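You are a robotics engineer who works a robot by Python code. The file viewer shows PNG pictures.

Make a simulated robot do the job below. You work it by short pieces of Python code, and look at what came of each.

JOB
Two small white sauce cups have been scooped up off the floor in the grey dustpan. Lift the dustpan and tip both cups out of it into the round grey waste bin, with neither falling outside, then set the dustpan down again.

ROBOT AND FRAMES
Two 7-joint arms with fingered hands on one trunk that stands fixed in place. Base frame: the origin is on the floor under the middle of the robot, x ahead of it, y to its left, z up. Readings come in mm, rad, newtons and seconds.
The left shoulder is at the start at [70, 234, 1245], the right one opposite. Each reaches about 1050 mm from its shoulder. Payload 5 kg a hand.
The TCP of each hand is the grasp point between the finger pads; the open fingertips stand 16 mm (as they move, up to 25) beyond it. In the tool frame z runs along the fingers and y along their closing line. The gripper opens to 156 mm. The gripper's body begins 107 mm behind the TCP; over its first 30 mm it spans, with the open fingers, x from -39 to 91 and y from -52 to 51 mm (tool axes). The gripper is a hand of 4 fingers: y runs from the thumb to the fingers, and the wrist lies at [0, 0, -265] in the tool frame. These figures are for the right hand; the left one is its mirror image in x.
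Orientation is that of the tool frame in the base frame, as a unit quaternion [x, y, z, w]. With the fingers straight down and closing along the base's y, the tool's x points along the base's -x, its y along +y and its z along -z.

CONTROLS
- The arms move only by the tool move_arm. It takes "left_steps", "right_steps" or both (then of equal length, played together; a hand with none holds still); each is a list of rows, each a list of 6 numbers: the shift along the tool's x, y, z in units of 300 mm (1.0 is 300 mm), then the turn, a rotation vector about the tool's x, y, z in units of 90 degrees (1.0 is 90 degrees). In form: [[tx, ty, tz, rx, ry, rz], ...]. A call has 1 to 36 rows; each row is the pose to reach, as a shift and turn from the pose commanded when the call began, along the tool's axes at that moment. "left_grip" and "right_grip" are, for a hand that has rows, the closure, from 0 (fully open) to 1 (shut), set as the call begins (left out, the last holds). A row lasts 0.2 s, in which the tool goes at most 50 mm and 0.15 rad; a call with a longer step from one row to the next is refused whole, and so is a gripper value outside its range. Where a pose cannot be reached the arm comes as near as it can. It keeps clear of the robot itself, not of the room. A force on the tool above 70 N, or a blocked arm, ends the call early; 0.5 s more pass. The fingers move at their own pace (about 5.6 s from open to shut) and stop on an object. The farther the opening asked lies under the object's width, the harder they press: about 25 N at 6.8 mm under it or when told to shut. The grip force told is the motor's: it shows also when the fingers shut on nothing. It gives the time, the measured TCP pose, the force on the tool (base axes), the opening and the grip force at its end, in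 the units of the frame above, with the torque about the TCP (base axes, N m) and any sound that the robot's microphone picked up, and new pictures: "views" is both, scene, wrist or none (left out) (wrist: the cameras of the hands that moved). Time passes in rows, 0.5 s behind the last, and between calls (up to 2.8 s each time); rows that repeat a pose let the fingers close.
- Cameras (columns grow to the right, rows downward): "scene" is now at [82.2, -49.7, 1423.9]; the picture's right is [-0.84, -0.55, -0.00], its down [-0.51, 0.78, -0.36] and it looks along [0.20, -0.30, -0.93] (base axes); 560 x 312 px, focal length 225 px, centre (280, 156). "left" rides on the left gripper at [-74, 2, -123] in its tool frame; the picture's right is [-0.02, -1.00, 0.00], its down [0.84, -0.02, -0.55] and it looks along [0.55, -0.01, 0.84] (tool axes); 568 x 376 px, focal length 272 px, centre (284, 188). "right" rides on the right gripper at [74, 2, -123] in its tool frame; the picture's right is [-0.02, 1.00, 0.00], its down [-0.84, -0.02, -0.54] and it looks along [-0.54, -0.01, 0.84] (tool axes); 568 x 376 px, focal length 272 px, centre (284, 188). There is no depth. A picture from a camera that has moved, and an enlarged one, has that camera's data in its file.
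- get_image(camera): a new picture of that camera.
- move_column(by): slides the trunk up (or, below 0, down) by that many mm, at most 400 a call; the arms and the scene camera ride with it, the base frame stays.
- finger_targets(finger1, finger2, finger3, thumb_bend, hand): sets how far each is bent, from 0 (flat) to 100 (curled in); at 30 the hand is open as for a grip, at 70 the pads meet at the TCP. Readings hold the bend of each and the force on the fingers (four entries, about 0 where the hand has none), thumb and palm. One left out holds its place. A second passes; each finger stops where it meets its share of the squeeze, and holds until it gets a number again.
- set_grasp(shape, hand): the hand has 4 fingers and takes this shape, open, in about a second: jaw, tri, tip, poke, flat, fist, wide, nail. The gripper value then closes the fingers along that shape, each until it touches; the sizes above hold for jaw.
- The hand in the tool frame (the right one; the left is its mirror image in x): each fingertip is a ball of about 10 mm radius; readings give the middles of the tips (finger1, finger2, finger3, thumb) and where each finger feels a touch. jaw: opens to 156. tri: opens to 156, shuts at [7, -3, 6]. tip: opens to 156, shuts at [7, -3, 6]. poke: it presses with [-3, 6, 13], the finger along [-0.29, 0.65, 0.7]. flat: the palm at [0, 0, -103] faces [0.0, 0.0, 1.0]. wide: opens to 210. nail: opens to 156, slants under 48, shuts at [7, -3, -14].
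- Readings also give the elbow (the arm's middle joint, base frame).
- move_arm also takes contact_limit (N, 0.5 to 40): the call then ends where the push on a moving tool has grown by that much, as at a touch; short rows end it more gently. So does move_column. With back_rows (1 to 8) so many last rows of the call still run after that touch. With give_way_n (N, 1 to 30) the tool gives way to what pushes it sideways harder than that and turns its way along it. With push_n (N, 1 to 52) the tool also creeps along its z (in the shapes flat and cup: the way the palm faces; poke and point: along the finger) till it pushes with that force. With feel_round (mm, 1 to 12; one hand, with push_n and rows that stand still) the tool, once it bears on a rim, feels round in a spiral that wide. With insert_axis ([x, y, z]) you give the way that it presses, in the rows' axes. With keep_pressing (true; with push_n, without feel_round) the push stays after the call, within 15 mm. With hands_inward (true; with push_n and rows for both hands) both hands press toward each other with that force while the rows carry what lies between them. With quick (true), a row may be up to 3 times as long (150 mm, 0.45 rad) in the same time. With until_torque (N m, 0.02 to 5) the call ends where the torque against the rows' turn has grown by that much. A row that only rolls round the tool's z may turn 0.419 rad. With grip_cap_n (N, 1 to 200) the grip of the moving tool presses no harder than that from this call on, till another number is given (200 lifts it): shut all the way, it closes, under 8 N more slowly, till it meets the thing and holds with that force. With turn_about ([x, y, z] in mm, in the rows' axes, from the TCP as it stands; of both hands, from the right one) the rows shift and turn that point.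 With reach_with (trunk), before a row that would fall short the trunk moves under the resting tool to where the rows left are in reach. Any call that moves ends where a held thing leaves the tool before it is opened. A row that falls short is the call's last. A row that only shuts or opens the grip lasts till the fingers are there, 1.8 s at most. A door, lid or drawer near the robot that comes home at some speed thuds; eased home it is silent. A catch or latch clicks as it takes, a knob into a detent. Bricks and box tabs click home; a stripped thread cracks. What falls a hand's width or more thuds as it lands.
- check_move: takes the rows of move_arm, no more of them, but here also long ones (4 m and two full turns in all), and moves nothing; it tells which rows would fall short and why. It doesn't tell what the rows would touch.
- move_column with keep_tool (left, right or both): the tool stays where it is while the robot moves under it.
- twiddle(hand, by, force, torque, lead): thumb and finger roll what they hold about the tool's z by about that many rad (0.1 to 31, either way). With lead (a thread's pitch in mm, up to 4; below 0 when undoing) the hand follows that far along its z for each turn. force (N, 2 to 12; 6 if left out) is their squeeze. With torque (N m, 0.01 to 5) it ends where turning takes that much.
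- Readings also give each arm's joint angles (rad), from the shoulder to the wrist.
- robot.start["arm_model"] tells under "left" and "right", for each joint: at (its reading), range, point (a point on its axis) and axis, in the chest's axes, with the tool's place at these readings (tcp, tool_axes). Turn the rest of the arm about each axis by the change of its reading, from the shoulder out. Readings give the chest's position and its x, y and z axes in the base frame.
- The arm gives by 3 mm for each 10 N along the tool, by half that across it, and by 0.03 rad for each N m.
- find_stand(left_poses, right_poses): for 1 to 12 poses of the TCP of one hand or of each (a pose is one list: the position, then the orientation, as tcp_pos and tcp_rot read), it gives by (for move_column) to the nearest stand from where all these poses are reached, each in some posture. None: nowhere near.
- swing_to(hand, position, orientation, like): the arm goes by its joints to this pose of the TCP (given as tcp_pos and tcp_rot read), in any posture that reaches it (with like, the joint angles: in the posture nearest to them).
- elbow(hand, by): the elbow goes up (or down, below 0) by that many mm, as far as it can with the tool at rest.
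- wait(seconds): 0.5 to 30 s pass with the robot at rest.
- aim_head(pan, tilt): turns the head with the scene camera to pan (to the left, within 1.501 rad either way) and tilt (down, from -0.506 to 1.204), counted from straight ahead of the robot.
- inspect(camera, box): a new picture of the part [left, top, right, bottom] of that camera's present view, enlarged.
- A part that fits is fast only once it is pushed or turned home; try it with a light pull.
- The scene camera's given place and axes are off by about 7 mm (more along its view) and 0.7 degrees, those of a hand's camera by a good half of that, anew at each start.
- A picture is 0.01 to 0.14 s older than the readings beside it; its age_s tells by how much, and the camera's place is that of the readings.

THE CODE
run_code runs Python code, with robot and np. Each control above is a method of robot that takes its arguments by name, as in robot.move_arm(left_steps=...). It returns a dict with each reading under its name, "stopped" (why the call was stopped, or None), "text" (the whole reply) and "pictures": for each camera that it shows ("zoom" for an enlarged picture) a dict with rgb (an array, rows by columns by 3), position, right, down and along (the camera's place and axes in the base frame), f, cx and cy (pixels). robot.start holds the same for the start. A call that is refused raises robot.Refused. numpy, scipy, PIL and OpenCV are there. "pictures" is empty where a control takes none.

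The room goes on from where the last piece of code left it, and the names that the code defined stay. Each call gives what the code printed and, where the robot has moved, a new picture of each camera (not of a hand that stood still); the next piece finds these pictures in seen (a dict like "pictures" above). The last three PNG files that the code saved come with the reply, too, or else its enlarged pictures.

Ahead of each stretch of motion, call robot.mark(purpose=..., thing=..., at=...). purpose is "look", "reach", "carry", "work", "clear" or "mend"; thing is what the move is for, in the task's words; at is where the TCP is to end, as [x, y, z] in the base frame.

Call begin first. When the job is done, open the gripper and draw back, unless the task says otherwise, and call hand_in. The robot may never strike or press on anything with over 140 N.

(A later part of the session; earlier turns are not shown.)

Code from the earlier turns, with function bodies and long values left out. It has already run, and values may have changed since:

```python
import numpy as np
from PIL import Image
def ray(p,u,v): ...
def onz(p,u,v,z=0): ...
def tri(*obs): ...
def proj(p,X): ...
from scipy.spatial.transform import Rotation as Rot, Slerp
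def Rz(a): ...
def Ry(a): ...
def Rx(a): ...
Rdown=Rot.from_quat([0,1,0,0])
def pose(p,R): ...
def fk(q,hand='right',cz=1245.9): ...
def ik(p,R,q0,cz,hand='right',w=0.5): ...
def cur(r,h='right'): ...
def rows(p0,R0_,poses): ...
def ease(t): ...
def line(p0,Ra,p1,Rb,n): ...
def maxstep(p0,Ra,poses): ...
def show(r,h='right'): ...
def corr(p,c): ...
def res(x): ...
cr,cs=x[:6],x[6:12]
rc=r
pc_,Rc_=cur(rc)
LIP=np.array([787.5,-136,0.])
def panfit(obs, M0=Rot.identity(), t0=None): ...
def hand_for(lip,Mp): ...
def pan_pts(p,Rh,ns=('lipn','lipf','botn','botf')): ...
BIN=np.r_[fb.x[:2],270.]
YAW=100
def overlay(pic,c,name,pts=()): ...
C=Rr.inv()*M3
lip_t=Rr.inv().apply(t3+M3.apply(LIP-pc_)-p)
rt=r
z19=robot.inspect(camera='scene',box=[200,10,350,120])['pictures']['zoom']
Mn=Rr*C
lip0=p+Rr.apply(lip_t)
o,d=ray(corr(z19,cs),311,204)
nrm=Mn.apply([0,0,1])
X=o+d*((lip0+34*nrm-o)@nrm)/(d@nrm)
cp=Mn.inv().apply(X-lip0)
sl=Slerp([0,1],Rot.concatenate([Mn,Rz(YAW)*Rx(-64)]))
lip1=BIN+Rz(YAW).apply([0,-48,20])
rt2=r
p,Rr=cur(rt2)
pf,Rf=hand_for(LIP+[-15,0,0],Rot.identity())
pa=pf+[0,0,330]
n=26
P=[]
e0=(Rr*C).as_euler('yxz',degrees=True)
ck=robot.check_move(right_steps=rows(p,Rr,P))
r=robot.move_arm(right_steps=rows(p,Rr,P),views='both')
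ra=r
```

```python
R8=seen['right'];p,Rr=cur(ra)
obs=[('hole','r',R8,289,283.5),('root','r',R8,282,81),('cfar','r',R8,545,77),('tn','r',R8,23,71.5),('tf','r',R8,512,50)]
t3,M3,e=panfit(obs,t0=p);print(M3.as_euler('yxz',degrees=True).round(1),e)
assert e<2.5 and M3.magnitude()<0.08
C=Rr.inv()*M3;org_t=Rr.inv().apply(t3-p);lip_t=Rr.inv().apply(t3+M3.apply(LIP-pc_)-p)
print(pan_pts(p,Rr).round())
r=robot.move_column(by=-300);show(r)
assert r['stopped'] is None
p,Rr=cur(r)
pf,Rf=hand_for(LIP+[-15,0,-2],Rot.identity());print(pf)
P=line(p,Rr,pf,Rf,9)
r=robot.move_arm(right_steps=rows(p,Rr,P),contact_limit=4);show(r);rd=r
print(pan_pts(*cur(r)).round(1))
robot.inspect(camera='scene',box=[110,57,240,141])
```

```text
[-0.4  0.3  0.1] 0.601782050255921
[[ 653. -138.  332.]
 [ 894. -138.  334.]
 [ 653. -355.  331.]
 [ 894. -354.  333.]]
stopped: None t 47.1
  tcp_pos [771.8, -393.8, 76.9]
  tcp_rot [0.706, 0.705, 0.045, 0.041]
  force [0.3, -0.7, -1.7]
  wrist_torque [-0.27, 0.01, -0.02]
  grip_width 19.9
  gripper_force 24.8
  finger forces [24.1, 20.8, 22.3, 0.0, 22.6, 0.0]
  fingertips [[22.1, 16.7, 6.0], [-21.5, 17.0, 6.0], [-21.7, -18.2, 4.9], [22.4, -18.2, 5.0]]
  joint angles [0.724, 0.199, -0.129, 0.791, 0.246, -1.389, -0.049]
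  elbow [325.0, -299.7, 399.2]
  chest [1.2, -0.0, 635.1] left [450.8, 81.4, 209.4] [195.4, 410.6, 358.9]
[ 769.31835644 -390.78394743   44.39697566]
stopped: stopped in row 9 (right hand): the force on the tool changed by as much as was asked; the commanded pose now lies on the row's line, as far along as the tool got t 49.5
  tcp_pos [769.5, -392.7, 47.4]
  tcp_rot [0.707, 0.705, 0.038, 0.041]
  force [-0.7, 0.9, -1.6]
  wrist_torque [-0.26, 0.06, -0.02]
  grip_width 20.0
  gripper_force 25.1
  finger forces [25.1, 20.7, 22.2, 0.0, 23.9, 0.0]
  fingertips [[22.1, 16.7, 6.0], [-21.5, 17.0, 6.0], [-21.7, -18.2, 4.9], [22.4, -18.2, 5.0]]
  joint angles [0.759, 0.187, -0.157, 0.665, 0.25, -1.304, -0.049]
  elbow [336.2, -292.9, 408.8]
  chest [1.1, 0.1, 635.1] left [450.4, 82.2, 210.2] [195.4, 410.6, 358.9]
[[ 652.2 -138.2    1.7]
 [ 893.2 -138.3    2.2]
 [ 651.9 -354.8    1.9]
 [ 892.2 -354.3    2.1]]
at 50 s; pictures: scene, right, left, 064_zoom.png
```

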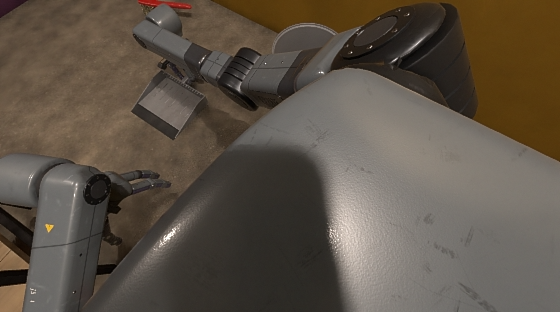

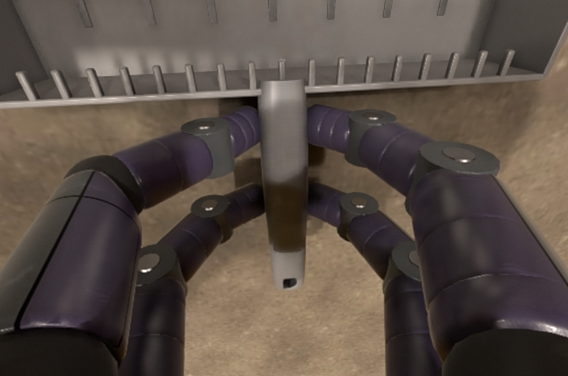

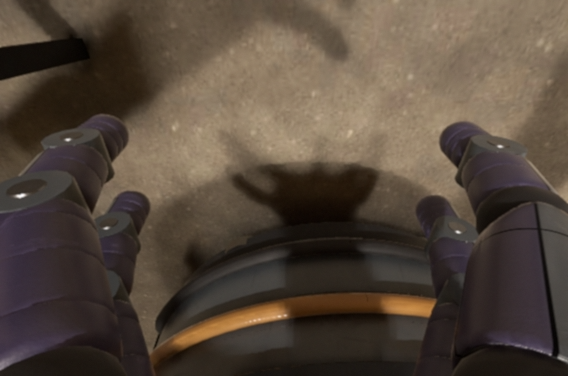

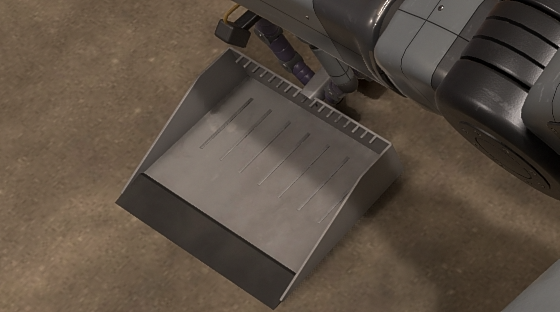

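```python
END=np.array([385,-540,530.])
robot.mark(purpose='clear',thing='dustpan handle',at=[float(v) for v in END])
r=robot.move_arm(right_steps=[[0,0,0,0,0,0]],right_grip=0.62);show(r)
assert r['right_grip_width']>45
r=robot.move_column(by=400);show(r)
assert r['stopped'] is None
p,Rr=cur(r)
P=line(p,Rr,END,Rz(-90)*Rdown,16)
ck=robot.check_move(right_steps=rows(p,Rr,P));print(maxstep(p,Rr,P),ck['text'])
assert 'every row is in reach' in ck['text']
r=robot.move_arm(right_steps=rows(p,Rr,P),right_grip=0.0,views='both');show(r)
c=proj(r['pictures']['right'],BIN-[0,0,200]);print(c)
robot.inspect(camera='right',box=[int(c[0]-110),max(0,int(c[1]-75)),int(c[0]+110),int(c[1]+85)])
c=proj(r['pictures']['scene'],[772,-290,20])
robot.inspect(camera='scene',box=[int(c[0]-60),int(c[1]-38),int(c[0]+60),int(c[1]+38)])
```

```text
stopped: None t 51.0
  tcp_pos [769.6, -392.8, 47.2]
  tcp_rot [0.707, 0.705, 0.038, 0.041]
  force [-0.4, 0.5, 1.0]
  wrist_torque [0.0, 0.0, -0.01]
  grip_width 58.9
  gripper_force 0.0
  finger forces [0.0, 0.0, 0.0, 0.1, 0.0, 0.0]
  fingertips [[22.3, 38.4, 5.6], [-22.0, 38.9, 6.4], [-22.8, -37.9, 6.0], [22.3, -38.9, 5.9]]
  joint angles [0.759, 0.187, -0.159, 0.663, 0.25, -1.302, -0.049]
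  elbow [330.8, -294.8, 410.6]
  chest [1.0, 0.1, 635.2] left [450.4, 82.1, 210.2] [195.4, 410.6, 358.9]
stopped: None t 56.2
  tcp_pos [769.9, -391.0, 446.3]
  tcp_rot [0.707, 0.705, 0.038, 0.041]
  force [1.0, 0.2, -0.6]
  wrist_torque [0.01, -0.01, 0.02]
  grip_width 59.3
  gripper_force 0.0
  finger forces [0.0, 0.0, 0.0, 0.0, 0.1, 0.0]
  fingertips [[22.3, 38.4, 5.6], [-22.0, 38.9, 6.4], [-22.1, -38.8, 6.7], [22.3, -38.9, 5.9]]
  joint angles [0.761, 0.185, -0.159, 0.66, 0.25, -1.3, -0.049]
  elbow [332.8, -291.0, 808.1]
  chest [-0.4, -1.1, 1035.1] left [452.7, 82.8, 608.6] [194.4, 412.1, 757.6]
(np.float64(39.3), 0.01) every row is in reach
right fingertips at the last pose, as now bent (base frame): [[423.0, -517.0, 524.0], [423.0, -561.0, 524.0], [345.0, -561.0, 524.0], [345.0, -517.0, 524.0]]
stopped: None t 59.9
  tcp_pos [384.0, -538.7, 530.0]
  tcp_rot [0.707, 0.708, 0.002, -0.001]
  force [0.0, 0.3, 1.3]
  wrist_torque [-0.02, -0.02, -0.01]
  grip_width 155.7
  gripper_force 0.1
  finger forces [0.0, 0.1, 0.0, 0.1, 0.0, 0.0]
  fingertips [[22.4, 86.6, 7.3], [-21.7, 87.6, 6.2], [-22.2, -87.5, 5.9], [22.9, -87.7, 5.2]]
  joint angles [-0.267, 0.278, 0.464, 2.002, 0.382, -1.855, -0.291]
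  elbow [11.3, -345.1, 704.8]
  chest [-0.4, -1.2, 1034.8] left [452.5, 82.6, 609.1] [198.4, 410.9, 759.5]
[254.64275781  81.16829065]
at 60 s; pictures: scene, right, left, 070_zoom.png, 071_zoom.png
```

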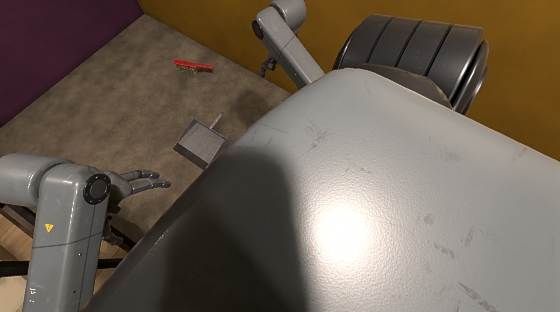

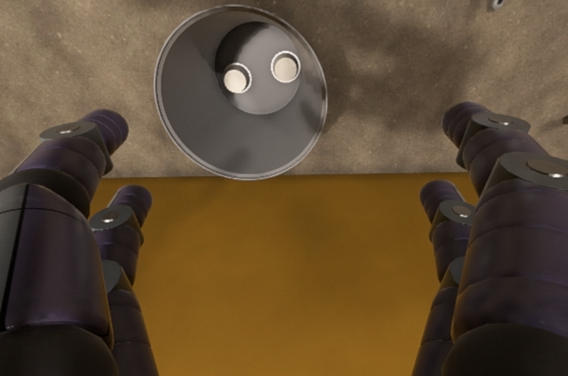

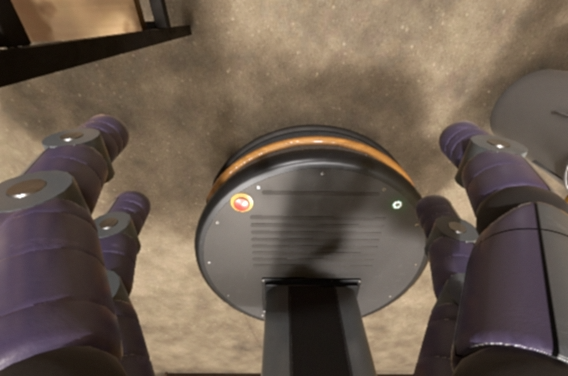

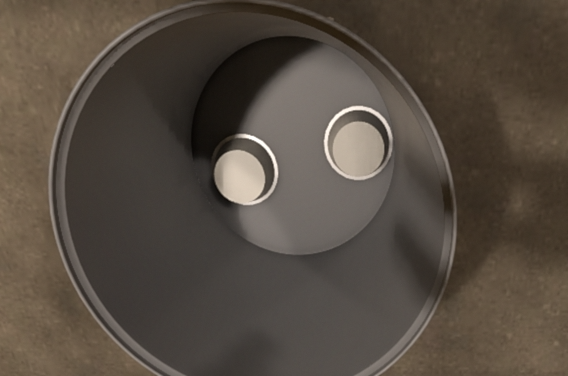

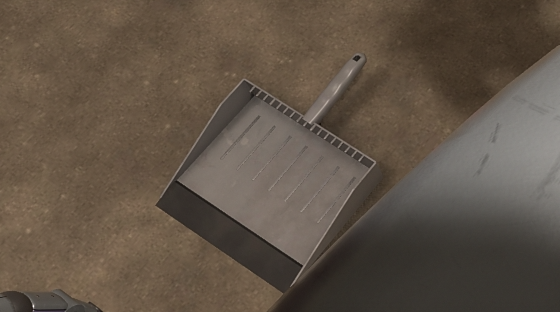

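Request:
hand_in()

```text
Handed in.
```

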